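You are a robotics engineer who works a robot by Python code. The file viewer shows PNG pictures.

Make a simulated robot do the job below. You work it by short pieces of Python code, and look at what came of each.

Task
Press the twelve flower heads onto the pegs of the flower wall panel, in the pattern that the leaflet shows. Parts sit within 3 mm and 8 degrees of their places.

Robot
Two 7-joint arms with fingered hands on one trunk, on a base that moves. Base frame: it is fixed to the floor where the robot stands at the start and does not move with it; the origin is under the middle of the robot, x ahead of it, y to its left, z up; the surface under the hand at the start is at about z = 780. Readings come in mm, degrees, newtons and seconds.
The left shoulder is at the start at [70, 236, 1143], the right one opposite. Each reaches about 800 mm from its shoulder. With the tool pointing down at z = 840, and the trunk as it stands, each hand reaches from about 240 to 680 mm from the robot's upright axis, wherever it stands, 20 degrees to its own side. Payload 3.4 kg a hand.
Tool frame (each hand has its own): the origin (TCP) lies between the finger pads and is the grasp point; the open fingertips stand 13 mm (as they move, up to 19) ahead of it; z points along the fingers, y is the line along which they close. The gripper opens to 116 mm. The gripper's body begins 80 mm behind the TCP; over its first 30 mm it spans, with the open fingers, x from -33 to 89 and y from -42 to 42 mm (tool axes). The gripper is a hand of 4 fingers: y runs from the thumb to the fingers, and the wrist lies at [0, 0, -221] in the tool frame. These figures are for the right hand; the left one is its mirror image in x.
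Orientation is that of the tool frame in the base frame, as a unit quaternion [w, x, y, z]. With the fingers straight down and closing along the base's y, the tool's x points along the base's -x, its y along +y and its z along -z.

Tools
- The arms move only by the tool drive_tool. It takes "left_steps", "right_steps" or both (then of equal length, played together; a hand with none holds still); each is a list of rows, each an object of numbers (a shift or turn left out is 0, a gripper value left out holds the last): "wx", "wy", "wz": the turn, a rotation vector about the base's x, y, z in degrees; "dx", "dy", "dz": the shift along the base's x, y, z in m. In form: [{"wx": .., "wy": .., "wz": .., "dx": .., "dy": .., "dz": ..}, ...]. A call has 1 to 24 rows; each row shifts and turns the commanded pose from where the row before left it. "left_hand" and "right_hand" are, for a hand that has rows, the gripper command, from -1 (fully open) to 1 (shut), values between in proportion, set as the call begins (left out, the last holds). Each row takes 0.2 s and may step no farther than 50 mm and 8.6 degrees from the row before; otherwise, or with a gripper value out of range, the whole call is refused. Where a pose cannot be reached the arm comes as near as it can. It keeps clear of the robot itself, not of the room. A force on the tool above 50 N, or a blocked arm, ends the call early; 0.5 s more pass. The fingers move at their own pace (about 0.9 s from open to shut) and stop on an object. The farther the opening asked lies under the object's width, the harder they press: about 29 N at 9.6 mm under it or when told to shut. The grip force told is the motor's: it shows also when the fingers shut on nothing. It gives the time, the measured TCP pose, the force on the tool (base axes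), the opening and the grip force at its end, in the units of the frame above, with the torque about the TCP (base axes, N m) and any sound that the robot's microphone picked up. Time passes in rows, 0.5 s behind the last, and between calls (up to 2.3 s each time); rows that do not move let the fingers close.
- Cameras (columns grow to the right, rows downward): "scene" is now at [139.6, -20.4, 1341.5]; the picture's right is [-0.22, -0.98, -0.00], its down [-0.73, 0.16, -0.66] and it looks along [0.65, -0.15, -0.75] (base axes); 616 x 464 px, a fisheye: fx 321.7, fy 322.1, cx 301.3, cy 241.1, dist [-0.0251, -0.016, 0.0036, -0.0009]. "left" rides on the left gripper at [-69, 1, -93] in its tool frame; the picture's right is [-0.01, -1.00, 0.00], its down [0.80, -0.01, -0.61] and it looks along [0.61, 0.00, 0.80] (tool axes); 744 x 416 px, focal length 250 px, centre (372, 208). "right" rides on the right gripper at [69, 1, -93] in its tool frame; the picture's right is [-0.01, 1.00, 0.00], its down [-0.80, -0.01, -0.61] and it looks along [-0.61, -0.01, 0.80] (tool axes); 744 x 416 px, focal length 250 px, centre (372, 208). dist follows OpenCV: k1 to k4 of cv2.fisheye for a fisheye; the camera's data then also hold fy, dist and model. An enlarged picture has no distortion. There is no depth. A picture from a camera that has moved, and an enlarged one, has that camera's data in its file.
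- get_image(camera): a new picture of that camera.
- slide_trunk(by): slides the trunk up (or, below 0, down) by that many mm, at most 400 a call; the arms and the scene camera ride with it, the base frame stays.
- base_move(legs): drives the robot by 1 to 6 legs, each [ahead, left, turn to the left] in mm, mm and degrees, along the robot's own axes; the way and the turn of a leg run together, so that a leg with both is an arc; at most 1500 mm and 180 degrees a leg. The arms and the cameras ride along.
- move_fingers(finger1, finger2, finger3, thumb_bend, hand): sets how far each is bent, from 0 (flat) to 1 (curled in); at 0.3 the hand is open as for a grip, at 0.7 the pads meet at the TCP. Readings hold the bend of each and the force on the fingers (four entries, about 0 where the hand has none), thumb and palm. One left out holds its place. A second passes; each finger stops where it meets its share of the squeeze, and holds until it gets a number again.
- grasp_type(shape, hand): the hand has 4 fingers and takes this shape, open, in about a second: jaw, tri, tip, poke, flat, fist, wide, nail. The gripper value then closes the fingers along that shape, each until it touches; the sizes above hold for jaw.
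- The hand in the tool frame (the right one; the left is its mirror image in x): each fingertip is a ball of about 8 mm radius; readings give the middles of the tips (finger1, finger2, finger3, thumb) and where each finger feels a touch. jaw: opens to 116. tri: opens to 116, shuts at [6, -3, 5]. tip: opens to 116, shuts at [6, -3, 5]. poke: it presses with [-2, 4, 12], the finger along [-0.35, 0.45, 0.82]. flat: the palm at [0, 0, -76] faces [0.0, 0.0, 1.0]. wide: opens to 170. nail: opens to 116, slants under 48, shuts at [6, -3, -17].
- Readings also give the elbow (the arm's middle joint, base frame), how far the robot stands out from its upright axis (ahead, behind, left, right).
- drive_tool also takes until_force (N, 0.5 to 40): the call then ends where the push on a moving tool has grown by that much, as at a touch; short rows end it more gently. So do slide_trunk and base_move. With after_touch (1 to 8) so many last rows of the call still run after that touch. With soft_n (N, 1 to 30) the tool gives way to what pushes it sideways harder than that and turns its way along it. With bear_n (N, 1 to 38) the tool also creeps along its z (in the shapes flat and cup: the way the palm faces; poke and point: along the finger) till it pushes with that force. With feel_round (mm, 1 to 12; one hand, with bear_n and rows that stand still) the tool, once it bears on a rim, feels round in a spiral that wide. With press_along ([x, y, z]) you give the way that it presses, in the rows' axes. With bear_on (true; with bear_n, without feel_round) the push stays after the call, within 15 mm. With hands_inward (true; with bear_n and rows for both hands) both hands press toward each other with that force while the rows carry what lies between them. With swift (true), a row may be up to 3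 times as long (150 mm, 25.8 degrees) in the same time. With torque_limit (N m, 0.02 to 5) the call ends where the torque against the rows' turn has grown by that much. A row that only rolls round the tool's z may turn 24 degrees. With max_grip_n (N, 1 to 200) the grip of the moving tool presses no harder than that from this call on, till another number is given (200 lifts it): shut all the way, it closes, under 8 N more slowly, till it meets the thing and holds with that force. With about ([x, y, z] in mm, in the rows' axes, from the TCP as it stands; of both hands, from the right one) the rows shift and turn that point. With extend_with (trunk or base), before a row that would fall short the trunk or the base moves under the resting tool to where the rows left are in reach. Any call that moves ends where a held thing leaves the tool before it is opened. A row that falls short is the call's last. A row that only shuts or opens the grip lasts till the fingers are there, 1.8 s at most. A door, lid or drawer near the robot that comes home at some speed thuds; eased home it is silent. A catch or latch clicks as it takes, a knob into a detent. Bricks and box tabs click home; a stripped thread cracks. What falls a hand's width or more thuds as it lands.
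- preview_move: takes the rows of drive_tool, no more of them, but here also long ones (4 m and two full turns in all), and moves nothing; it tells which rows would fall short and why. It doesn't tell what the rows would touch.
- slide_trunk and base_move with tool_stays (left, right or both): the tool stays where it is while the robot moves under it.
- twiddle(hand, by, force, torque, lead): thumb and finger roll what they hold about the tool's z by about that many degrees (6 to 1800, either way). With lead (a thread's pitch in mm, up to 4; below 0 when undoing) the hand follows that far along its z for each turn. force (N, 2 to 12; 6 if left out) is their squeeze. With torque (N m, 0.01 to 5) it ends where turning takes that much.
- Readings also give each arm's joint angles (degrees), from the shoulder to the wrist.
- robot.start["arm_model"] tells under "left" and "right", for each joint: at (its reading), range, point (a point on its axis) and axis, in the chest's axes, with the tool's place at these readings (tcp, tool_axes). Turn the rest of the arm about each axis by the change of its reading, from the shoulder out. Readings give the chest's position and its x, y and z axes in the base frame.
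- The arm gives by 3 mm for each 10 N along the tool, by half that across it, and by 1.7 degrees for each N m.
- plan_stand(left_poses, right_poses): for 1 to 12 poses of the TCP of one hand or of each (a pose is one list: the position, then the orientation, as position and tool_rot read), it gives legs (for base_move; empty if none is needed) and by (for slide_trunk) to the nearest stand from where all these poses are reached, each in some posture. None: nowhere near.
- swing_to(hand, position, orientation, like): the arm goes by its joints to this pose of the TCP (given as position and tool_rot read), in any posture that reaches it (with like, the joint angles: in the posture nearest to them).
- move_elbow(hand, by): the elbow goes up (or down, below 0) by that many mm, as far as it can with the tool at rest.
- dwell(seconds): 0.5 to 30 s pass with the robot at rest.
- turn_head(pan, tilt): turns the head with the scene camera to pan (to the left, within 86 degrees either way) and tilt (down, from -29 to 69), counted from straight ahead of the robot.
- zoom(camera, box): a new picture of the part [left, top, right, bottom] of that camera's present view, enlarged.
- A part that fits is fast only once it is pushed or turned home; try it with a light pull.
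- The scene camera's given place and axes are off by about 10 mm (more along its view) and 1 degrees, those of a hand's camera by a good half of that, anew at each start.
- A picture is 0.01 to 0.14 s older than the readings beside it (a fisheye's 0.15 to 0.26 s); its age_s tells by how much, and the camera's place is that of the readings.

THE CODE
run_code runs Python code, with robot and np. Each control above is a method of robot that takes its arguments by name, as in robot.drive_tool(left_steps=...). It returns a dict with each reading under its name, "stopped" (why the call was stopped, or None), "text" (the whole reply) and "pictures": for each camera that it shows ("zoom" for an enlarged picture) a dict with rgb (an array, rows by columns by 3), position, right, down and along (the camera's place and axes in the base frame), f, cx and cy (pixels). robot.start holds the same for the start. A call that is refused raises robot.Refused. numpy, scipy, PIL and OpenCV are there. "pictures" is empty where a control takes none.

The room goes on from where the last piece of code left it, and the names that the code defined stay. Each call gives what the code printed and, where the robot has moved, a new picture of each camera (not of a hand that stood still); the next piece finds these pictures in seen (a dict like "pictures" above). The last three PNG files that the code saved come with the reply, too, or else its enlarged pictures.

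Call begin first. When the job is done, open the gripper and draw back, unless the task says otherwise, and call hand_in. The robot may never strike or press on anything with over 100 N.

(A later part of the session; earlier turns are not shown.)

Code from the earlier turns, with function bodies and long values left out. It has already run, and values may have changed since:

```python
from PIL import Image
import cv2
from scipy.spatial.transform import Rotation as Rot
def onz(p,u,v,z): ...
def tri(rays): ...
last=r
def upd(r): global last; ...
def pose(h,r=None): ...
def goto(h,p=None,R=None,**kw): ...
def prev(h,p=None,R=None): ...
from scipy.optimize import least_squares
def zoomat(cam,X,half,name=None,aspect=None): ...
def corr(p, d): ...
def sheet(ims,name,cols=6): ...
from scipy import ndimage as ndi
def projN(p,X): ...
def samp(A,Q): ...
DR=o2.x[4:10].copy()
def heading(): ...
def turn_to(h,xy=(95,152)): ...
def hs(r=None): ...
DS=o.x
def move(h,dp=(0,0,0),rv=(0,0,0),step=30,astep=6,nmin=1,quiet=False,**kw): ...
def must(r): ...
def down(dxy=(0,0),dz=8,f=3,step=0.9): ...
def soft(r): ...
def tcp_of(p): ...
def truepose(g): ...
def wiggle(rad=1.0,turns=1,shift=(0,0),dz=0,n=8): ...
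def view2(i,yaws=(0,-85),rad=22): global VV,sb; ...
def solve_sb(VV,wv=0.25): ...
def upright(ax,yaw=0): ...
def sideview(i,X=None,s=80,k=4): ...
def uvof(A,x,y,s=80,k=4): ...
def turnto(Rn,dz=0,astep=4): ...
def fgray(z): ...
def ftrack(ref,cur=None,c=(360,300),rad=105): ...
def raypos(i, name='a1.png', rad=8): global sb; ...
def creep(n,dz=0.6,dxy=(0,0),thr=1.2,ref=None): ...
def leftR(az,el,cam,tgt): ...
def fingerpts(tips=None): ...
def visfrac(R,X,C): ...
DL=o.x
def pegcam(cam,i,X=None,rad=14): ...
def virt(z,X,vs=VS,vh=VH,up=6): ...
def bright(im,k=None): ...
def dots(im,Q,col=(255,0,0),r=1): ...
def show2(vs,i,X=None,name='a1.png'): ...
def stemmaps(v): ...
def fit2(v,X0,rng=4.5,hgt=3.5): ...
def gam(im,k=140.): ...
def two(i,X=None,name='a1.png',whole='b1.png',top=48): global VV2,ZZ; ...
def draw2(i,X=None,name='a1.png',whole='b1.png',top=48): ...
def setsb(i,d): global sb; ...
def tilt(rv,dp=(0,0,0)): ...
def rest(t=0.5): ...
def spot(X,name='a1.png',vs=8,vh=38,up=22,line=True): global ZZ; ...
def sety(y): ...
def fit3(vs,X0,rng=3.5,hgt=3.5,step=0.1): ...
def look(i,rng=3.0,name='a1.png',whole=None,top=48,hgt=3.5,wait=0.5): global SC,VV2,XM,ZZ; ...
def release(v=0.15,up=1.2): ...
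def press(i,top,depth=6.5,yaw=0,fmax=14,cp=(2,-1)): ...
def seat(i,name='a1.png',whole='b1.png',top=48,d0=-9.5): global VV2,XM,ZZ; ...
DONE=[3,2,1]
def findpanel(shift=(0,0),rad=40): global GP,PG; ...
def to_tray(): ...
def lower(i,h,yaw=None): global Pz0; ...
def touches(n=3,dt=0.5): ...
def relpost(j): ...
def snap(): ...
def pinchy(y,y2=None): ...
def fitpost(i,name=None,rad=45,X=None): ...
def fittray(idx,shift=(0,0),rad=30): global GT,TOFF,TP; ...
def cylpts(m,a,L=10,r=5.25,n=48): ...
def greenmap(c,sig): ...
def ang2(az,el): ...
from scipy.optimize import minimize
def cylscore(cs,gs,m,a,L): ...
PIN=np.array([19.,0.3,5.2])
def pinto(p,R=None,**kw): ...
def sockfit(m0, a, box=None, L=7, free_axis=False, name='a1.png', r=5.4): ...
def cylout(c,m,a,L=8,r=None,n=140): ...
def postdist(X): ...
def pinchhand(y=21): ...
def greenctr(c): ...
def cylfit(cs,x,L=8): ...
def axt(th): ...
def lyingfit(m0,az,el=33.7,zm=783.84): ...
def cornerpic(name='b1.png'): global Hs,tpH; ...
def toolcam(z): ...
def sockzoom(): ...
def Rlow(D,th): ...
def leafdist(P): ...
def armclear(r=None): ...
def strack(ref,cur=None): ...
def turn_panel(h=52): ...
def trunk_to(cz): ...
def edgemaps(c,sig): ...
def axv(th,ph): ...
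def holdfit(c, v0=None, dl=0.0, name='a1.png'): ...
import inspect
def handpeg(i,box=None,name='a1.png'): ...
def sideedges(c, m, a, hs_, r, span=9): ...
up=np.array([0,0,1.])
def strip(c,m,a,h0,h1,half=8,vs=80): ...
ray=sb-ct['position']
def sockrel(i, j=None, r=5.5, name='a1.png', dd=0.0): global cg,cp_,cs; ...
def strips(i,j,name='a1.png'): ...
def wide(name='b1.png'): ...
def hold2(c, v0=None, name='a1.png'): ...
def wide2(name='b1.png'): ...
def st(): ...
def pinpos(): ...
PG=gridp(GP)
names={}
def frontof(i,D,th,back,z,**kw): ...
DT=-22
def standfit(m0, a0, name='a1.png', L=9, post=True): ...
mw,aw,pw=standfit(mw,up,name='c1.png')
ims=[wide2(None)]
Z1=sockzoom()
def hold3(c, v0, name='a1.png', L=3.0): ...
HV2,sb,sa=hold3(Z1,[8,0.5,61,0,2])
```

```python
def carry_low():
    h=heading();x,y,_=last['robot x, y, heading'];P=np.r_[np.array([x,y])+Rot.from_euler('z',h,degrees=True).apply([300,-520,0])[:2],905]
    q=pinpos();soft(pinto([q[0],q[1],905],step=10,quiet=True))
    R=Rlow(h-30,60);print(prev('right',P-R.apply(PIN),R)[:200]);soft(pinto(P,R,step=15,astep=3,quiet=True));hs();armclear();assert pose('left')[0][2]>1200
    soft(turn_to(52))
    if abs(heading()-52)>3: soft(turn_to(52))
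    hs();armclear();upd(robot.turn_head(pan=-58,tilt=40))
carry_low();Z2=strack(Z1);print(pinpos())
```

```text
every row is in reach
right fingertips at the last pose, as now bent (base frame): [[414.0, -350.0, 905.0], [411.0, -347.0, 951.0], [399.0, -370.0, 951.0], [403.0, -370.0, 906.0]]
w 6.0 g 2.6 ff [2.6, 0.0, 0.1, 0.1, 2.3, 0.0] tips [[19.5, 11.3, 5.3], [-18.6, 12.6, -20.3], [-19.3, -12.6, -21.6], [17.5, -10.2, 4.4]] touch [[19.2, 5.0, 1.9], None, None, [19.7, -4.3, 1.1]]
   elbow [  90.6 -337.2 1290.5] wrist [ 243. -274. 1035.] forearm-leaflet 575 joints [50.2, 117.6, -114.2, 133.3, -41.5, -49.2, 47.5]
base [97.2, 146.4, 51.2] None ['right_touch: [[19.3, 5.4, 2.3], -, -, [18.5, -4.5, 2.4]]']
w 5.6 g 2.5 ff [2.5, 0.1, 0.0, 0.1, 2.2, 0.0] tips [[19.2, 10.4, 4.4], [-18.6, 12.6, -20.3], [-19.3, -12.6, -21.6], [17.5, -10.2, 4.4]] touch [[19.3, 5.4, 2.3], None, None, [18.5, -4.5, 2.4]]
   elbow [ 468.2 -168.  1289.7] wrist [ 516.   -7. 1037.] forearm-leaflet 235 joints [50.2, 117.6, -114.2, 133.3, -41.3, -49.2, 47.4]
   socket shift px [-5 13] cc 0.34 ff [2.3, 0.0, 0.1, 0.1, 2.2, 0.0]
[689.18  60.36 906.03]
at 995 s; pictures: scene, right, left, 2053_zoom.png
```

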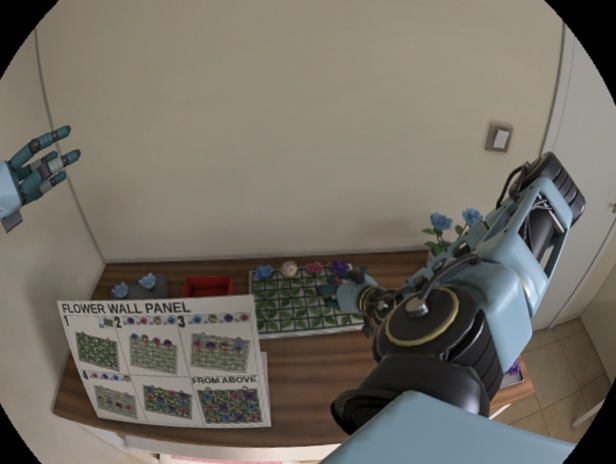

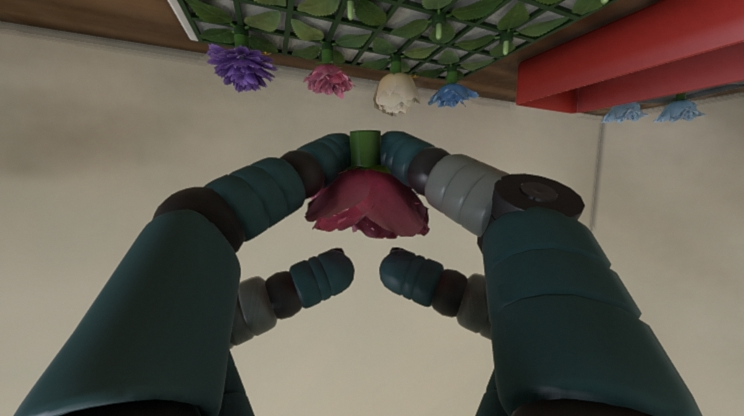

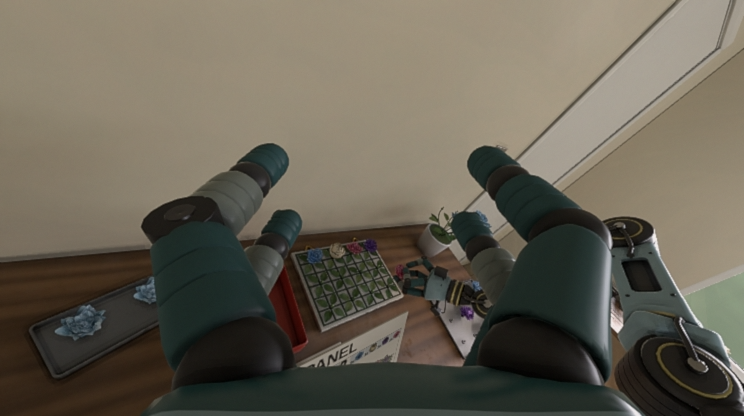

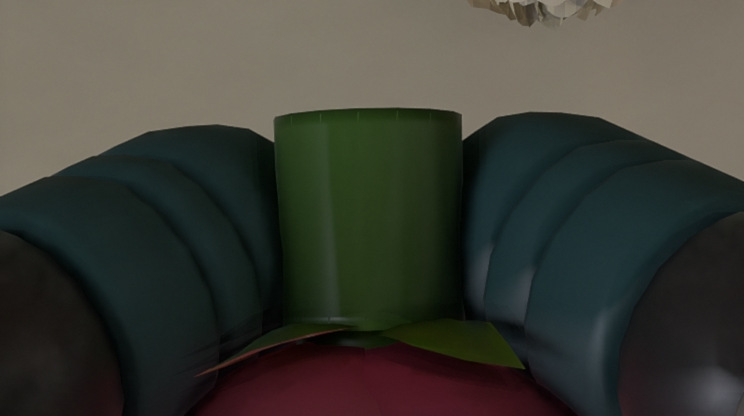

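```python
def stripraw(c,m,a,h0,h1,half=8,vs=20):
    C=np.array(c['position']);a=np.array(a,float)/np.linalg.norm(a);d=m-C;d-=a*(d@a);D=np.linalg.norm(d);d/=D;n=np.cross(a,d)
    xs=np.arange(-half,half+1e-6,1/vs);hh=np.arange(h1,h0,-1/vs);P=m+hh[:,None,None]*a-xs[None,:,None]*n
    q=(projN(c,P)-.5).astype(np.float32);H,W=np.asarray(c['rgb']).shape[:2];ok=(q[...,0]>1)&(q[...,0]<W-2)&(q[...,1]>1)&(q[...,1]<H-2)
    return cv2.remap(np.asarray(c['rgb']).astype(np.float32),q[...,0],q[...,1],cv2.INTER_LINEAR),ok,xs,hh,d,n,D
def bearing(j,P,p0,rng=2.5):
    seated=j in DONE;r=5.5 if seated else 2.02;u=projN(corr(p0,DR),P-[0,0,4]);dep=(P-p0['position'])@np.array(p0['along'])
    if dep<25 or not(25<u[0]<719 and 12<u[1]<400):return None
    half=max(62,250*16/dep);bx=[max(0,u[0]-half),max(0,u[1]-half*.56),min(744,u[0]+half),min(416,u[1]+half*.56)]
    c=corr(robot.zoom(camera='right',box=[float(b) for b in bx])['pictures']['zoom'],DR)
    A,ok,xs,hh,d,n,D=stripraw(c,P,up,-11,4,half=9.5);I=np.log(A+8);F=np.stack([I[...,1],2*(I[...,1]-I[...,0]),2*(I[...,1]-I[...,2])],-1)
    sg=max(1.0,20*D/c['f']*1.2);gx=ndi.gaussian_filter(F,(3,sg,0),order=(0,1,0))*sg*2.5;g=np.tanh(np.linalg.norm(gx,axis=-1)/0.4)*ndi.binary_erosion(ok,iterations=6,border_value=1)
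    rows=(hh<-2.2)&(hh>-8);prof=g[rows].mean(0);cs_=np.arange(-rng,rng,0.02);L=np.interp(cs_-r,xs,prof);Rr=np.interp(cs_+r,xs,prof);s=np.sqrt(L*Rr);k=s.argmax();o=cs_[k]
    top=None
    if not seated:
        gy=np.linalg.norm(ndi.gaussian_filter(F,(sg,2,0),order=(1,0,0)),axis=-1)*sg*2.5*ndi.binary_erosion(ok,iterations=6,border_value=1);f=lambda x,h:ndi.map_coordinates(gy,[(hh[0]-h)*20,(x-xs[0])*20],order=1)
        hs2=np.arange(-3,3,0.05);px=np.r_[np.linspace(-1.9,-1.2,6),np.linspace(-.9,.9,10),np.linspace(1.2,1.9,6)];ph=-np.clip((np.abs(px)-1.03)*1.6,0,2)
        top=hs2[np.tanh(f((o+px)[None]+0*hs2[:,None],hs2[:,None]+ph[None])/0.3).mean(1).argmax()]
    im=gam(A,130.)
    for x in(o-r,o+r): im[::6,int((x-xs[0])*20)]=(255,0,0)
    if top is not None: im[int((hh[0]-top)*20),::4]=(0,0,255)
    cv2.putText(im,'%d %.2f'%(j,s[k]),(4,20),0,0.7,(255,255,0),2)
    return dict(j=j,o=-o,s=s[k],d=d,n=n,D=D,top=top,im=im)
def handfix(i,js,name='a1.png',smin=0.35,wait=0.5):
    global DC
    if wait:rest(wait)
    p0=robot.get_image(camera='right')['pictures']['right'];t,R=tcp_of(p0);C=corr(p0,DR)['position'];B=[b for b in(bearing(j,PG[j]-DC,p0) for j in [i]+list(js)) if b]
    sheet([b['im'] for b in B],name,4);B=[b for b in B if b['s']>smin or b['j']==i]
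    # true = FK + DC + e (camera shift), yaw error y about the camera
    A=np.array([[-b['n'][0],-b['n'][1],-b['D']/100] for b in B]);y=np.array([b['o'] for b in B]);w=np.array([1/(0.04+b['D']*0.0008) for b in B])
    f=lambda v:np.r_[(A@v-y)*w,v[2]/0.6,v[:2]/3.];v=least_squares(f,np.zeros(3),loss='soft_l1').x
    print('   bearings',[(b['j'],round(float(b['o']),2),round(float(b['s']),2)) for b in B],'res',(A@v-y).round(2),'e',v.round(2),'tops',[b['top'] and round(float(b['top']),2) for b in B])
    X=t+R.apply(sb);b=B[0];e=np.array([v[0],v[1],-(b['top'] or 0)]);rel=X+DC+e+v[2]/100*np.cross(up,X-C)-PG[i]
    rel[:2]+=b['n'][:2]*((A@v-y)[0]);DC=DC+e+v[2]/100*np.cross(up,PG[i]-C)
    print('   MOUTH rel tip',rel.round(2),'along %.2f left %.2f'%(rel@b['d'],rel@b['n']),'DC',DC.round(2));return rel
DC=np.array([0.5,1.2,0.6])
DP=28
def mouthto(i,dz,R,dxy=(0,0),**kw): return soft(goto('right',PG[i]-DC+[dxy[0],dxy[1],dz]-R.apply(sb),R,quiet=True,**kw))
Z1=sockzoom();HV2,sb,sa=hold3(Z1,[7,0.3,63,1,5])
R=Rlow(DP,61)
mouthto(4,45,R,dxy=(-10,-50),step=12,astep=3);armclear()
mouthto(4,25,R,step=8,astep=3,until_force=3);armclear()
mouthto(4,10,R,step=4,astep=3,until_force=3);armclear();hs();rest()
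Z1=sockzoom();HV2,sb,sa=hold3(Z1,HV2,name='b1.png');d=handfix(4,[0,1,5,2,8])
```

```text
hold h0 7.16 y 0.56 theta 65.3 roll 0.3 dl 5.12 score 0.83 mouth [27.34  0.52  2.94]
   elbow [ 541.2 -108.4 1220.7] wrist [602.  90. 989.] forearm-leaflet 134 joints [53.5, 92.6, -104.5, 112.7, -27.2, -44.9, 38.4]
   elbow [ 561.1  -71.6 1194.2] wrist [610. 134. 971.] forearm-leaflet 99 joints [53.8, 83.0, -102.7, 106.3, -22.3, -46.7, 35.2]
   elbow [ 565.6  -62.4 1186. ] wrist [611. 136. 953.] forearm-leaflet 102 joints [52.3, 80.2, -103.0, 103.0, -24.5, -47.4, 37.8]
w 4.8 g 2.2 ff [2.2, 0.0, 0.0, 0.1, 2.0, 0.0] tips [[19.3, 9.5, 3.4], [-18.6, 12.6, -20.3], [-19.3, -12.6, -21.6], [17.5, -10.2, 4.4]] touch [[18.6, 4.6, 1.8], None, None, [18.3, -5.0, 1.3]]
   hold h0 7.09 y 0.13 theta 66.5 roll 0.3 dl 6.54 score 0.85 mouth [27.81  0.09  1.43]
   bearings [(4, 0.22, 0.67), (0, 0.24, 0.94), (1, -0.2, 0.95), (5, -0.52, 0.64)] res [ 0.01 -0.03 -0.01  0.01] e [ 0.89  0.49 -0.29] tops [-1.75, None, None, -1.85]
   MOUTH rel tip [ 0.04 -1.39 11.02] along -0.60 left -1.25 DC [1.51 1.45 2.35]
at 1003 s; pictures: scene, right, b1.png, a1.png
```

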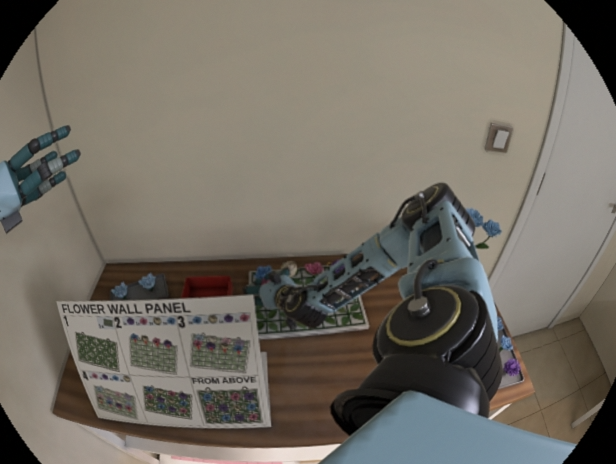

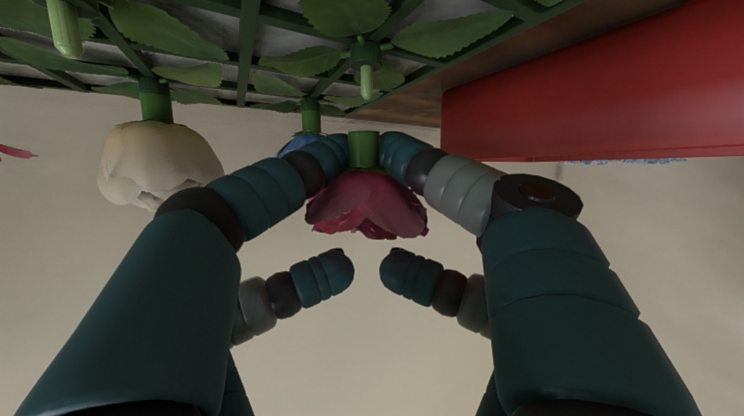

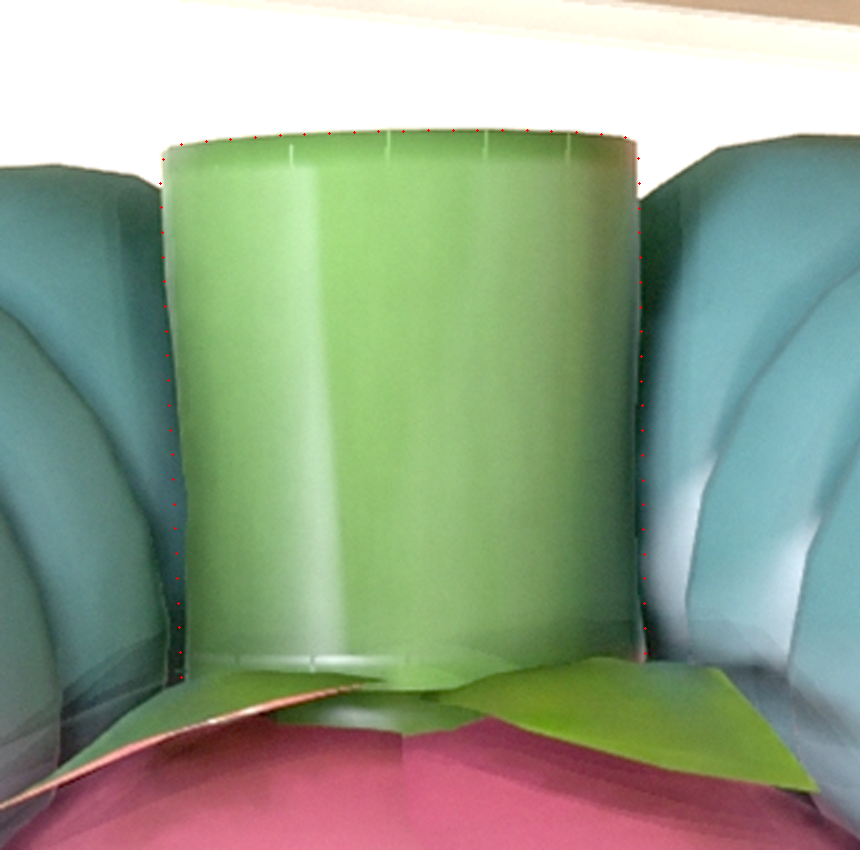

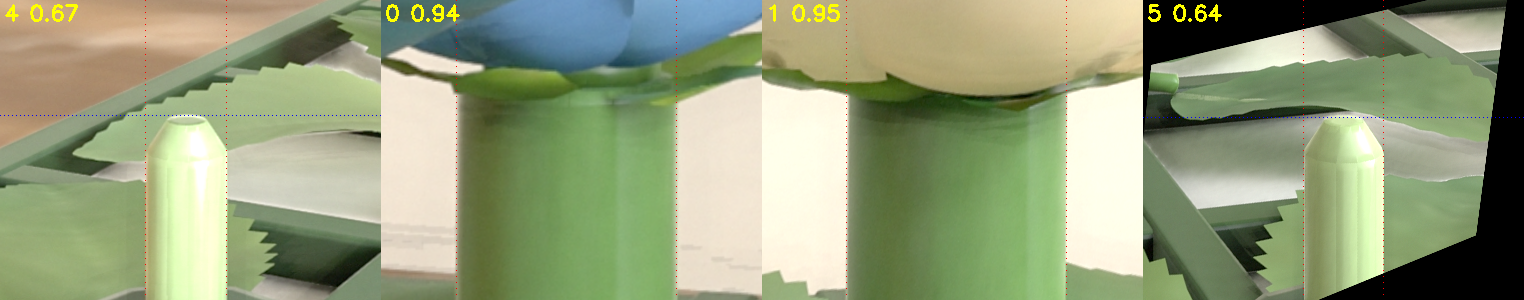

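```python
def tiltto(Rn,dp):
    p,R=pose('right');return tilt((Rn*R.inv()).as_rotvec(degrees=True),dp)
tiltto(Rlow(DP,62.5),[-d[0],-d[1],4-d[2]]);hs()
Z1=sockzoom();HV2,sb,sa=hold3(Z1,HV2,name='b1.png');d=handfix(4,[0,1,5],wait=0)
r=down(-d[:2],d[2]-1.0,f=3)
Z1=sockzoom();HV2,sb,sa=hold3(Z1,HV2,name='b1.png');d=handfix(4,[0,1,5],wait=0);wide('c1.png')
```

```text
w 4.6 g 1.8 ff [2.0, 0.0, 0.1, 0.0, 2.0, 0.1] tips [[19.3, 9.5, 3.4], [-18.6, 12.6, -20.3], [-19.3, -12.6, -21.6], [17.4, -9.7, 4.4]] touch [[19.3, 4.7, 1.8], None, None, [18.1, -4.9, 1.0]]
   hold h0 7.10 y 0.05 theta 66.6 roll 0.2 dl 6.49 score 0.84 mouth [27.8   0.02  1.47]
   bearings [(4, -0.74, 0.8), (0, -0.44, 0.85), (1, -0.1, 0.87), (5, -0.06, 0.7)] res [ 0.01 -0.04  0.01  0.  ] e [-0.86  0.57 -0.19] tops [-0.45, None, None, -0.4]
   MOUTH rel tip [0.2  0.65 3.91] along 0.47 left 0.49 DC [0.72 1.87 2.8 ]
right pos [781.5 226.4 839.1] rot [ 15.45 -61.18  25.3 ] F [-0.8, 0.5, 0.0] w 4.2 g 1.9 stop None
[]
w 4.2 g 1.9 ff [1.9, 0.1, 0.0, 0.0, 1.9, 0.0] tips [[19.3, 9.5, 3.4], [-18.6, 12.6, -20.3], [-19.3, -12.6, -21.6], [17.4, -9.7, 4.4]] touch [[18.8, 3.9, 0.6], None, None, [19.5, -5.5, 1.7]]
   hold h0 7.26 y -0.22 theta 66.9 roll 0.4 dl 4.54 score 0.79 mouth [27.16 -0.26  3.28]
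   bearings [(4, -0.16, 0.8), (0, -0.0, 0.91), (1, -0.16, 0.93), (5, -0.42, 0.77)] res [ 0.01 -0.03 -0.01  0.01] e [ 0.27  0.65 -0.34] tops [1.45, None, None, 1.45]
   MOUTH rel tip [1.67 0.04 0.8 ] along 1.51 left -0.72 DC [1.14 2.24 1.35]
at 1005 s; pictures: scene, right, b1.png, a1.png, c1.png
```

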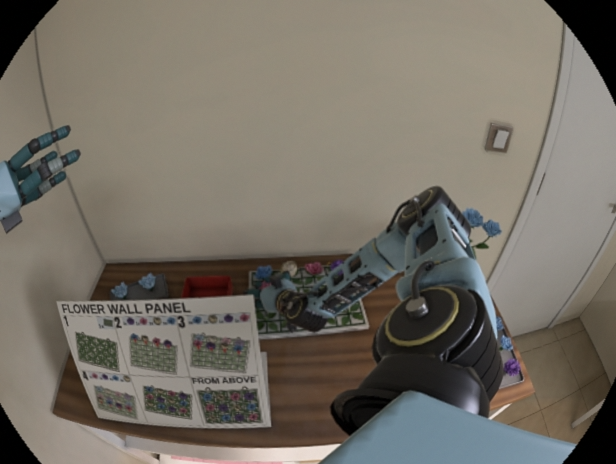

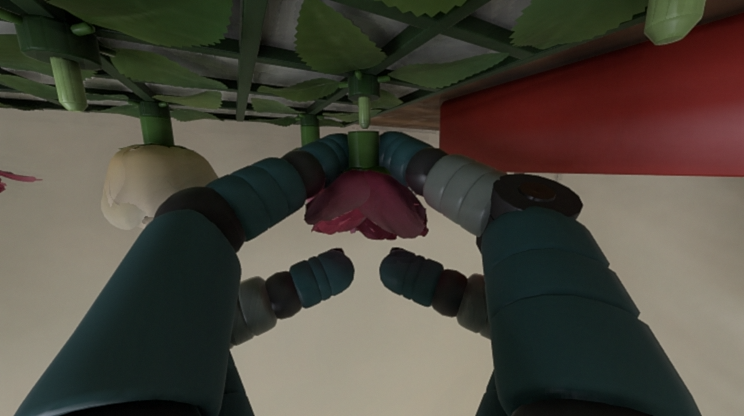

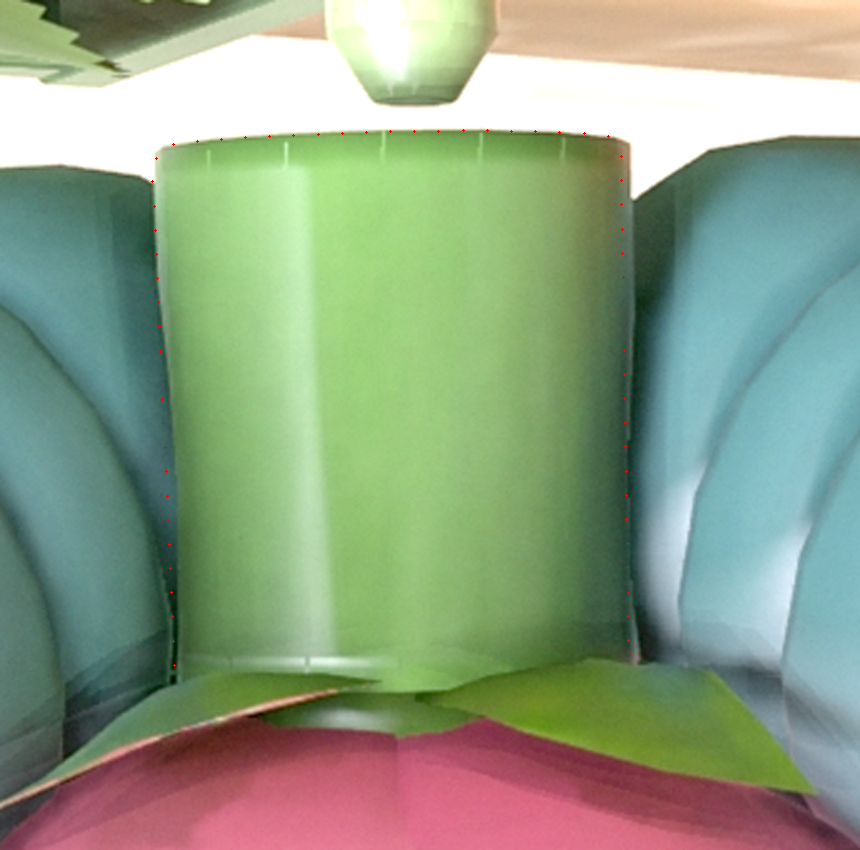

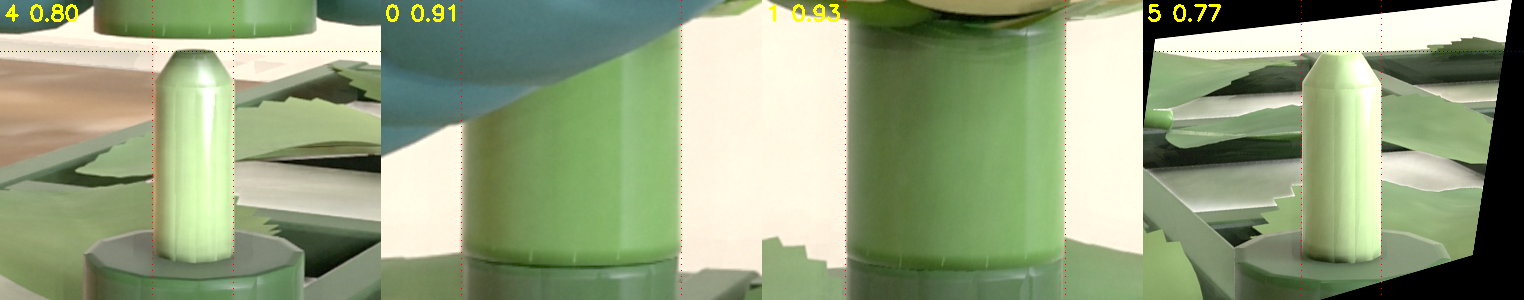

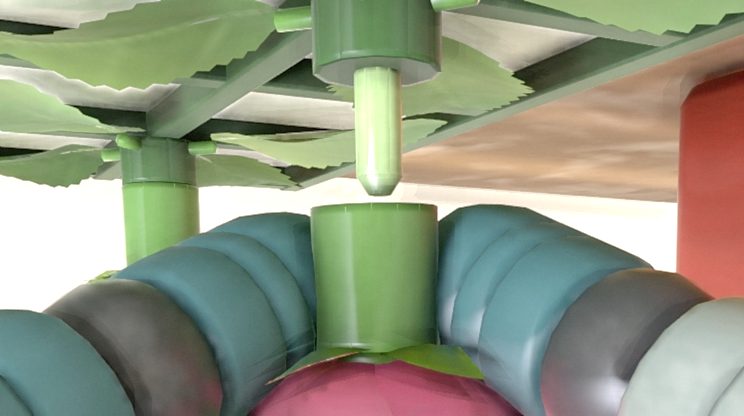

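```python
dv=ang2(DP,0);nv=np.cross(up,dv);ims=[]
r=down((0.5*dv+0.42*nv)[:2],4.2,f=3.5,step=0.85);st();r=rest(0.5);print(r['right_mean force'],r['right_ft_torque']);wide()
sheet(ims,'a1.png',1)
```

```text
right pos [782.3 227.5 833.8] rot [ 15.45 -61.18  25.3 ] F [-0.4, 0.1, -0.5] w 7.2 g 0.0 stop stopped in row 6 (right hand): the held thing left the tool; the commanded pose is now the measured one
['stopped in row 6 (right hand): the held thing left the tool; the commanded pose is now the measured one']
w 7.2 g 0.0 ff [0.0, 0.0, 0.1, 0.1, 0.1, 0.0] tips [[19.3, 11.3, 4.1], [-18.6, 12.6, -20.3], [-19.3, -12.6, -21.6], [19.3, -11.2, 5.3]] touch None
[782.3 227.5 833.8] [0.0, 0.0, 0.1, 0.1, 0.1, 0.0] None [-0.4, 0.1, -0.5] ['stopped in row 6 (right hand): the held thing left the tool; the commanded pose is now the measured one'] [[19.3, 11.3, 4.1], [-18.6, 12.6, -20.3], [-19.3, -12.6, -21.6], [19.3, -11.2, 5.3]]
[-0.41, -0.3, 0.08] [0.03, -0.02, 0.0]
at 1008 s; pictures: scene, right, b1.png, a1.png
```

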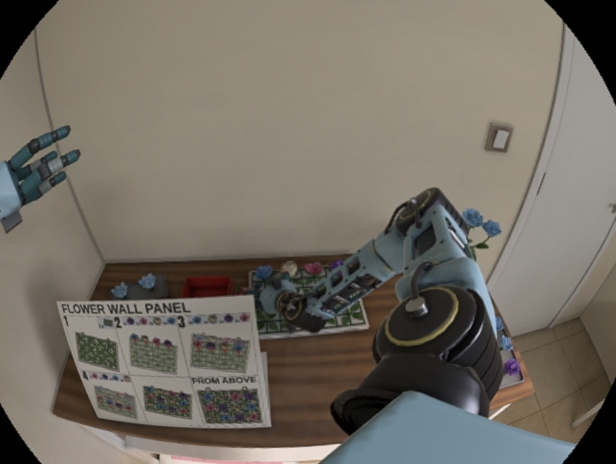

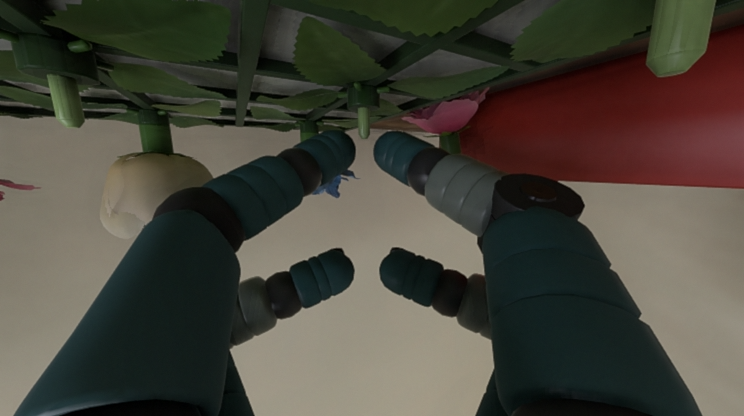

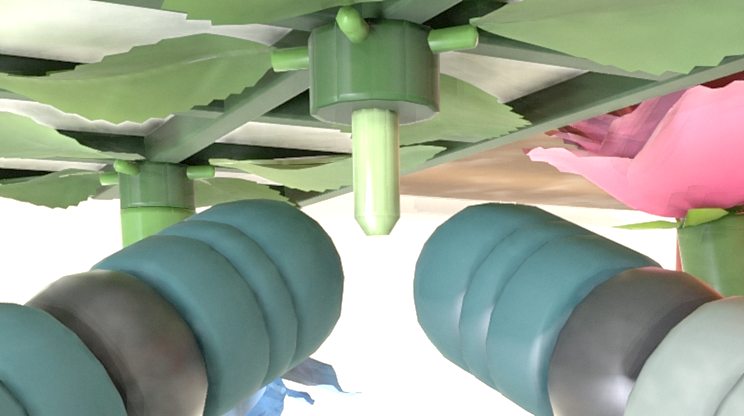

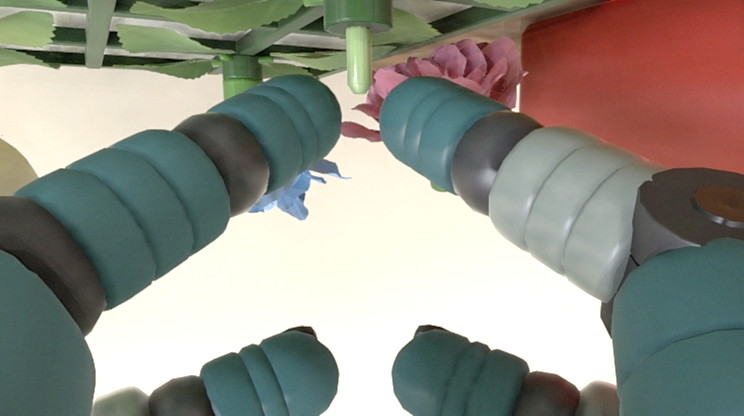

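```python
must(move('right',(0,0,50),step=8,quiet=True,until_force=3));armclear()
must(pinto([760,200,900],Rlow(40,25),step=10,astep=4,quiet=True));armclear();pinchy(40);rest()
z=zoomat('right',[815,285,795],100);Image.fromarray(gam(z['rgb'],150.)).save('a1.png')
z=zoomat('left',[815,285,795],62);Image.fromarray(gam(z['rgb'],150.)).save('b1.png')
z=zoomat('scene',[815,285,795],51);Image.fromarray(gam(z['rgb'],150.)).save('c1.png')
```

```text
elbow [ 558.   -80.  1197.1] wrist [610. 133. 988.] forearm-leaflet 95 joints [53.5, 85.0, -100.3, 108.9, -21.9, -47.4, 33.4]
   elbow [ 547.3  -98.2 1224.4] wrist [ 699.  151. 1112.] forearm-leaflet 151 joints [63.4, 91.0, -85.0, 104.0, 70.4, -46.9, -56.7]
w 62.0 g 0.2 ff [0.0, 0.0, 0.1, 0.0, 0.0, 0.0] tips [[18.5, 35.8, 5.3], [-18.6, 12.6, -20.3], [-19.3, -12.6, -21.6], [19.0, -41.3, 4.9]] touch None
at 1015 s; pictures: scene, right, a1.png, b1.png, c1.png
```

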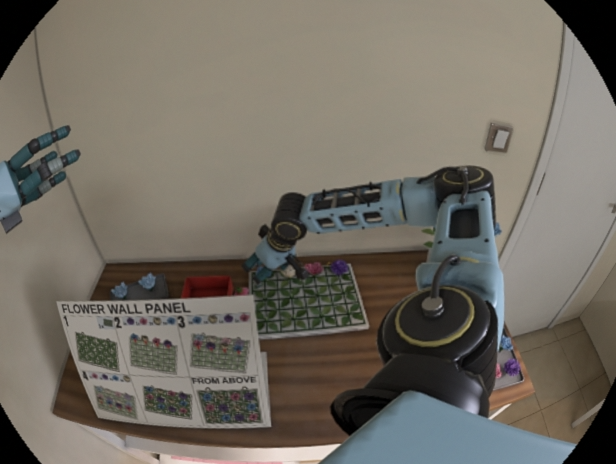

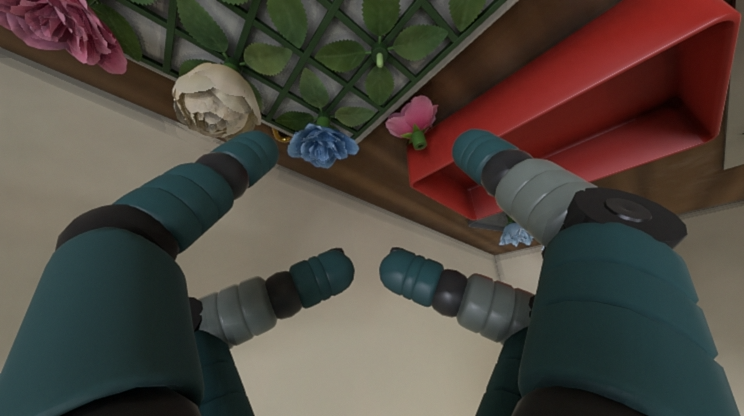

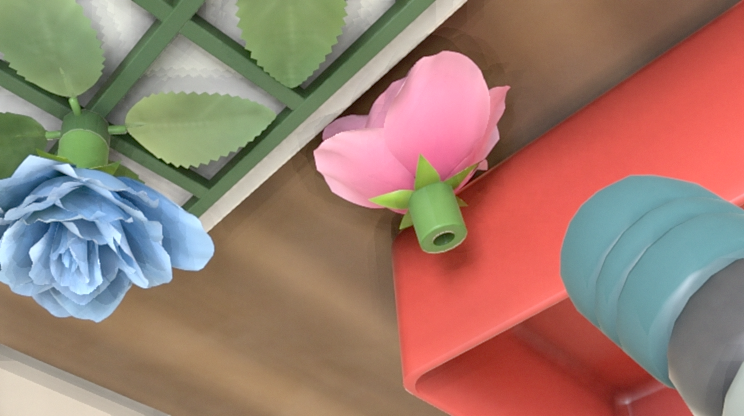

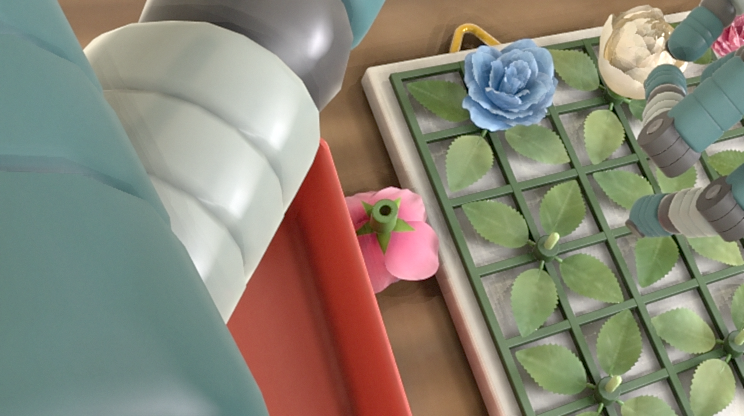

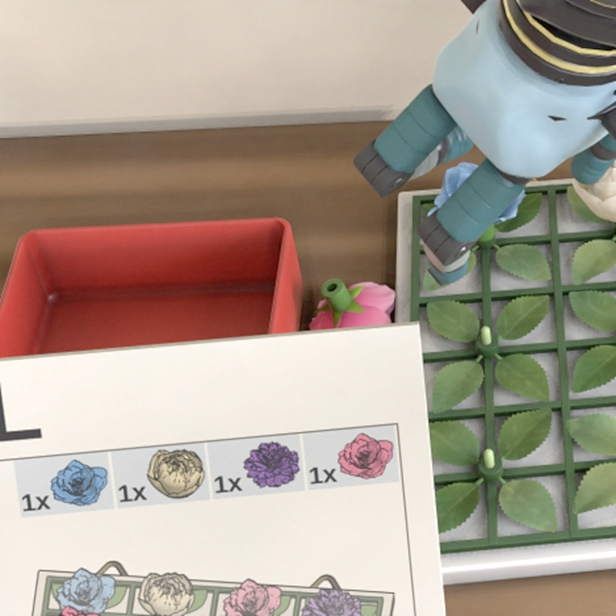

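```python
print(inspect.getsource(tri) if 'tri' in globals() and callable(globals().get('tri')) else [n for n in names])
zr=corr(zoomat('right',[815,285,795],100),DR);zl=corr(zoomat('left',[815,285,795],62),DL);zs_=corr(zoomat('scene',[815,285,795],51),DS)
def triang(obs):
    A=np.zeros((3,3));b=np.zeros(3)
    for c,u in obs:
        o,d=ray(c,*u);M=np.eye(3)-np.outer(d,d);A+=M;b+=M@o
    X=np.linalg.solve(A,b);print('tri',X.round(1),[(projN(c,X)-u).round(1) for c,u in obs]);return X
triang([(zr,(443,237)),(zl,(386,210)),(zs_,(332+0,288))])
for c,n in((zr,'r'),(zl,'l'),(zs_,'s')):print(n,projN(c,PG[4]).round(1),projN(c,PG[0]-[0,0,10]).round(1))
print('box top edge',onz(zr,412,385,845),onz(zl,325,142,845),onz(zs_,288,220,845));triang([(zr,(410,382)),(zl,(324,143)),(zs_,(287,221))])
triang([(zr,(393,240)),(zs_,(302,290))])
for b in(0.75,0.8,0.86,0.93,1.0):
    upd(robot.move_fingers(finger2=b,finger3=b,hand='right'));print(b,last['right_fingertips'][1:3],last['right_bend'],last['right_finger forces'])
```

```text
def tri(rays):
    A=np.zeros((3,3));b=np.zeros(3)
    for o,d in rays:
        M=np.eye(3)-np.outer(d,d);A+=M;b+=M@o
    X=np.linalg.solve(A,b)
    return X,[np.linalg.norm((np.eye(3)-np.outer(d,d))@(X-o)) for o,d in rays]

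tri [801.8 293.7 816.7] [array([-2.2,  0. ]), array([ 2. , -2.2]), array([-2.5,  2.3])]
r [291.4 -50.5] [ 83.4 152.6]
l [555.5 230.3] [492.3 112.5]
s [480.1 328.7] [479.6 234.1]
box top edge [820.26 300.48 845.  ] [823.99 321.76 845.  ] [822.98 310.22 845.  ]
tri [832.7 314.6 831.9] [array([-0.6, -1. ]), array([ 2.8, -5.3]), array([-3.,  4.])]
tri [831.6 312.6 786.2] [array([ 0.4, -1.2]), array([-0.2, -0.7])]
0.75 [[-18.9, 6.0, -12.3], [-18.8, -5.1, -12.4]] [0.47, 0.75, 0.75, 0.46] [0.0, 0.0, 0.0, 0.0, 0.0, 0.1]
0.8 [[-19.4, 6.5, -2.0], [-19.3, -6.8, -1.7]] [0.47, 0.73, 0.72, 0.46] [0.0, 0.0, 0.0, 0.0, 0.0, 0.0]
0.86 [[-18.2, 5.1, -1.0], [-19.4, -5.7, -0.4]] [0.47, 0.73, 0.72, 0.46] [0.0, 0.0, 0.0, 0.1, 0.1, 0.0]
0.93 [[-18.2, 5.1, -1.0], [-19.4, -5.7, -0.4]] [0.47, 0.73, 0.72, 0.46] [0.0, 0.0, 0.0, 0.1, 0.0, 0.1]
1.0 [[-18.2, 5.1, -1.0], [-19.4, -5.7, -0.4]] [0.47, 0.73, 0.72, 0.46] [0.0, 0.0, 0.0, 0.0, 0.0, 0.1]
at 1020 s; pictures: scene, 2106_zoom.png, 2108_zoom.png, 2110_zoom.png
```

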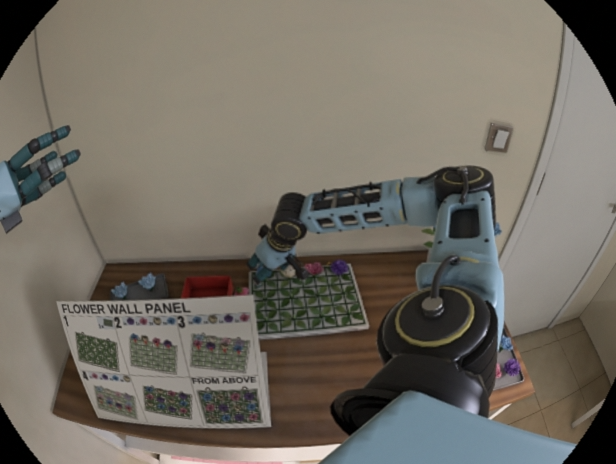

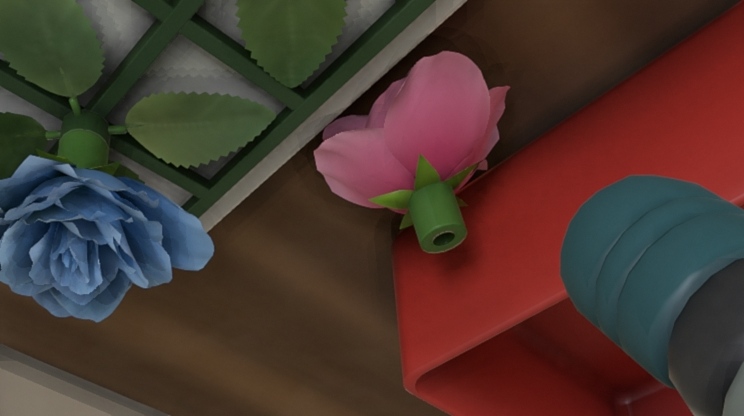

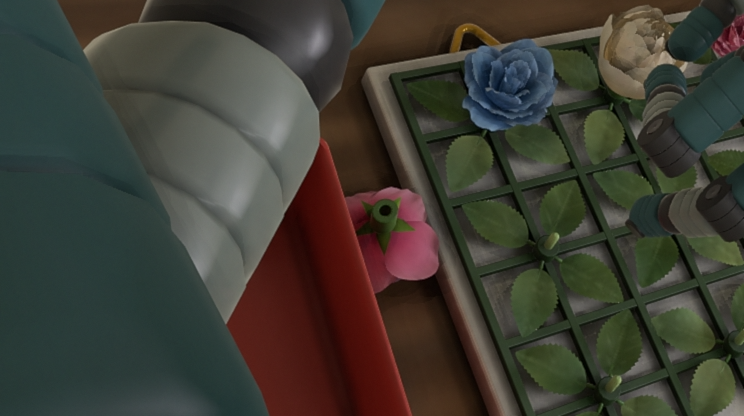

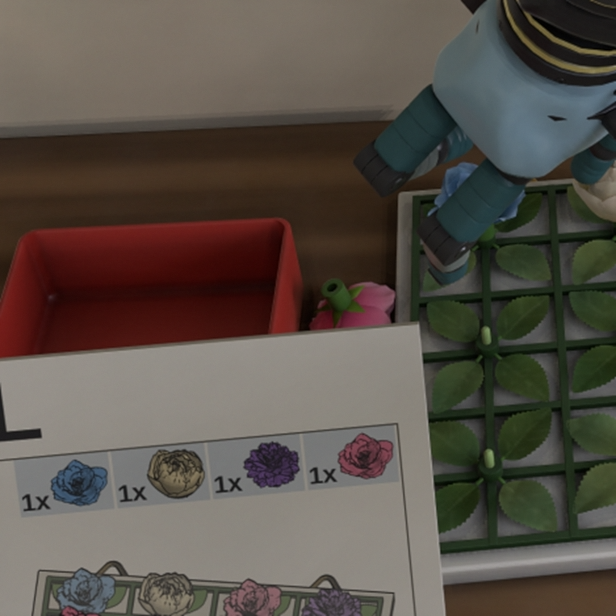

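```python
def tips(tag=''): print(tag,last['right_fingertips'],last['right_bend'])
for b in(0.68,0.62):
    upd(robot.drive_tool(right_steps=[{}],max_grip_n=30));upd(robot.grasp_type(shape='poke',hand='right'));rest(1.0);tips('poke')
    upd(robot.move_fingers(finger1=0.45,thumb_bend=0.45,finger2=b,finger3=b,hand='right'));tips('1st %.2f'%b)
    rest(1.5);tips('dwell')
    upd(robot.move_fingers(finger1=0.45,thumb_bend=0.45,hand='right'));tips('2nd')
    rest(1.0);tips('dwell')
```

```text
poke [[19.0, 12.7, -21.7], [-19.0, 13.5, -20.4], [-19.1, -13.1, -21.3], [1.5, 1.2, 5.2]] [0.73, 0.73, 0.73, 0.27]
1st 0.68 [[18.7, 21.9, -5.7], [-19.4, 6.2, -5.9], [-19.0, -5.5, -5.5], [18.3, -43.6, 5.3]] [0.62, 0.73, 0.73, 0.45]
dwell [[19.5, 43.0, 5.7], [-19.5, 10.9, 4.7], [-18.9, -10.6, 5.3], [18.5, -44.4, 4.5]] [0.46, 0.68, 0.68, 0.45]
2nd [[18.9, 44.1, 4.5], [-19.5, 10.9, 4.7], [-18.9, -10.6, 5.3], [18.5, -44.4, 4.5]] [0.45, 0.68, 0.68, 0.45]
dwell [[18.9, 44.1, 4.5], [-19.5, 10.9, 4.7], [-18.9, -10.6, 5.3], [18.5, -44.4, 4.5]] [0.45, 0.68, 0.68, 0.45]
poke [[18.8, 13.8, -21.2], [-19.0, 13.3, -20.9], [-19.1, -13.1, -21.3], [0.8, -0.2, 5.6]] [0.73, 0.73, 0.73, 0.29]
1st 0.62 [[18.9, 23.8, -6.2], [-19.4, 7.4, -6.8], [-18.8, -6.4, -6.9], [17.8, -44.1, 4.9]] [0.62, 0.73, 0.73, 0.45]
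dwell [[18.9, 44.2, 4.9], [-18.9, 18.9, 4.5], [-19.4, -19.2, 3.4], [18.3, -44.6, 4.9]] [0.45, 0.62, 0.62, 0.45]
2nd [[18.9, 44.2, 4.9], [-18.9, 18.9, 4.5], [-19.4, -19.2, 3.4], [18.3, -44.6, 4.9]] [0.45, 0.62, 0.62, 0.45]
dwell [[18.9, 44.2, 4.9], [-18.9, 18.9, 4.5], [-19.4, -19.2, 3.4], [18.3, -44.6, 4.9]] [0.45, 0.62, 0.62, 0.45]
at 1034 s; pictures: scene, right
```

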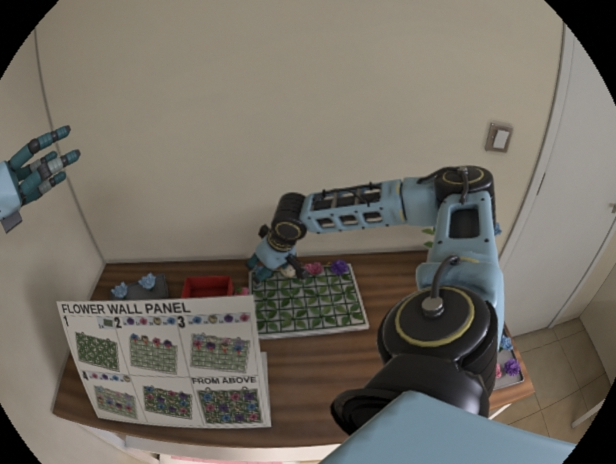

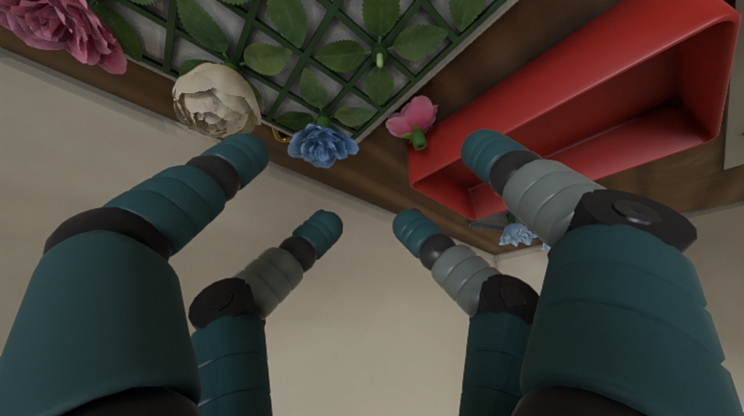

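```python
for b in(0.75,0.68):
    upd(robot.grasp_type(shape='poke',hand='right'));rest(1.0)
    upd(robot.move_fingers(finger1=0.55,thumb_bend=0.55,hand='right'));rest(1.5);tips('pinch')
    upd(robot.move_fingers(finger2=b,finger3=b,hand='right'));tips('1st %.2f'%b)
    upd(robot.move_fingers(finger1=0.56,thumb_bend=0.56,hand='right'));tips('2nd')
    rest(1.5);tips('dwell')
for sh in('fist','nail','tri','tip'):
    upd(robot.grasp_type(shape=sh,hand='right'));rest(1.0);tips(sh)
    if sh!='fist':
        for g_ in(0.5,0.7,0.8,0.9,1.0):
            upd(robot.drive_tool(right_steps=[{}],right_hand=g_));tips('  %s %.1f'%(sh,g_))
```

```text
pinch [[19.2, 29.8, 4.2], [-19.1, 13.2, -21.0], [-18.0, -12.5, -21.7], [17.6, -30.3, 5.3]] [0.55, 0.73, 0.73, 0.55]
1st 0.75 [[19.2, 29.8, 4.2], [-19.8, 5.6, -5.4], [-19.3, -5.5, -6.3], [17.6, -30.3, 5.3]] [0.55, 0.73, 0.74, 0.55]
2nd [[18.3, 29.2, 4.1], [-18.7, 5.8, 1.7], [-18.9, -5.7, 2.5], [17.7, -28.3, 5.3]] [0.56, 0.71, 0.72, 0.56]
dwell [[18.3, 29.2, 4.1], [-18.7, 5.8, 1.7], [-18.9, -5.7, 2.5], [17.7, -28.3, 5.3]] [0.56, 0.71, 0.72, 0.56]
pinch [[19.9, 29.9, 4.9], [-18.9, 12.5, -22.0], [-18.3, -11.6, -20.9], [17.9, -28.9, 4.8]] [0.55, 0.73, 0.73, 0.55]
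1st 0.68 [[19.9, 29.9, 4.9], [-18.4, 6.3, -5.4], [-18.7, -5.7, -5.6], [17.9, -28.9, 4.8]] [0.55, 0.73, 0.74, 0.55]
2nd [[18.2, 27.8, 5.4], [-18.5, 10.3, 3.6], [-19.5, -9.7, 4.7], [17.7, -28.6, 4.6]] [0.56, 0.68, 0.68, 0.56]
dwell [[18.2, 27.8, 5.4], [-18.5, 10.3, 3.6], [-19.2, -10.8, 4.5], [17.7, -28.6, 4.6]] [0.56, 0.68, 0.68, 0.56]
fist [[19.1, -28.3, -16.7], [-18.1, 17.6, 7.1], [-19.2, 15.1, -11.6], [17.7, -35.4, 11.4]] [0.91, 0.63, 0.84, 0.31]
nail [[19.1, 65.9, 4.8], [-19.8, 65.8, 5.1], [-19.2, -65.4, 4.7], [18.8, -66.7, 3.9]] [0.3, 0.3, 0.3, 0.3]
  nail 0.5 [[18.5, 22.2, -17.3], [-18.7, 22.2, -17.6], [-19.0, -22.1, -17.2], [19.4, -22.2, -16.3]] [0.64, 0.65, 0.64, 0.48]
  nail 0.7 [[19.4, 15.2, -19.2], [-18.9, 15.1, -18.7], [-19.0, -14.9, -17.8], [19.7, -14.6, -18.2]] [0.71, 0.71, 0.71, 0.48]
  nail 0.8 [[18.9, 14.3, -16.3], [-19.3, 14.3, -18.3], [-19.3, -14.0, -16.5], [19.1, -13.9, -16.7]] [0.72, 0.72, 0.71, 0.48]
  nail 0.9 [[18.7, 9.4, -17.8], [-19.4, 11.2, -17.5], [-19.0, -9.3, -17.6], [19.1, -10.8, -17.5]] [0.74, 0.74, 0.74, 0.48]
  nail 1.0 [[19.4, 3.7, -18.9], [-19.0, 5.0, -19.1], [-18.9, -5.1, -18.4], [19.0, -5.4, -18.6]] [0.77, 0.77, 0.77, 0.55]
tri [[18.7, 65.7, 4.7], [-18.6, 65.0, 5.0], [-18.2, -64.7, 4.6], [19.2, -65.9, 4.3]] [0.3, 0.3, 0.3, 0.3]
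  tri 0.5 [[19.8, 22.4, 5.7], [-19.4, 22.0, 5.4], [-19.3, -22.0, 4.8], [19.6, -23.6, 5.8]] [0.6, 0.6, 0.6, 0.6]
  tri 0.7 [[19.3, 14.9, 3.7], [-19.0, 15.2, 4.8], [-19.2, -14.8, 3.5], [19.6, -16.8, 4.1]] [0.65, 0.66, 0.66, 0.64]
  tri 0.8 [[18.8, 11.1, 4.2], [-18.6, 10.5, 4.5], [-18.8, -11.5, 4.3], [19.3, -13.2, 4.0]] [0.68, 0.68, 0.68, 0.66]
  tri 0.9 [[18.3, 8.5, 2.6], [-18.7, 9.4, 4.1], [-18.9, -9.3, 4.2], [19.7, -10.0, 3.5]] [0.7, 0.7, 0.7, 0.68]
  tri 1.0 [[19.1, 5.7, 3.7], [-18.9, 4.7, 3.8], [-19.1, -5.0, 4.3], [19.1, -3.1, 3.9]] [0.71, 0.72, 0.72, 0.73]
tip [[19.7, 66.5, 4.5], [-19.1, 65.7, 4.4], [-18.3, -65.9, 4.6], [18.5, -66.3, 4.5]] [0.3, 0.3, 0.3, 0.3]
  tip 0.5 [[18.9, 21.0, 3.9], [-19.1, 20.9, 3.7], [-19.4, -21.4, 3.2], [18.8, -20.8, 5.9]] [0.61, 0.61, 0.61, 0.61]
  tip 0.7 [[19.6, 12.5, 2.6], [-18.7, 12.5, 2.8], [-19.3, -11.5, 2.4], [18.3, -14.3, 4.1]] [0.68, 0.68, 0.68, 0.65]
  tip 0.8 [[18.6, 12.8, 4.5], [-19.5, 11.9, 4.3], [-18.8, -11.2, 3.6], [19.4, -12.2, 4.2]] [0.67, 0.67, 0.67, 0.66]
  tip 0.9 [[19.3, 9.0, 3.6], [-19.0, 8.9, 3.3], [-19.5, -8.6, 4.4], [18.7, -10.0, 3.8]] [0.7, 0.7, 0.7, 0.68]
  tip 1.0 [[18.9, 5.4, 4.2], [-19.3, 4.5, 3.7], [-19.4, -3.4, 4.0], [18.0, -3.9, 3.6]] [0.72, 0.72, 0.72, 0.73]
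at 1078 s; pictures: scene, right
```

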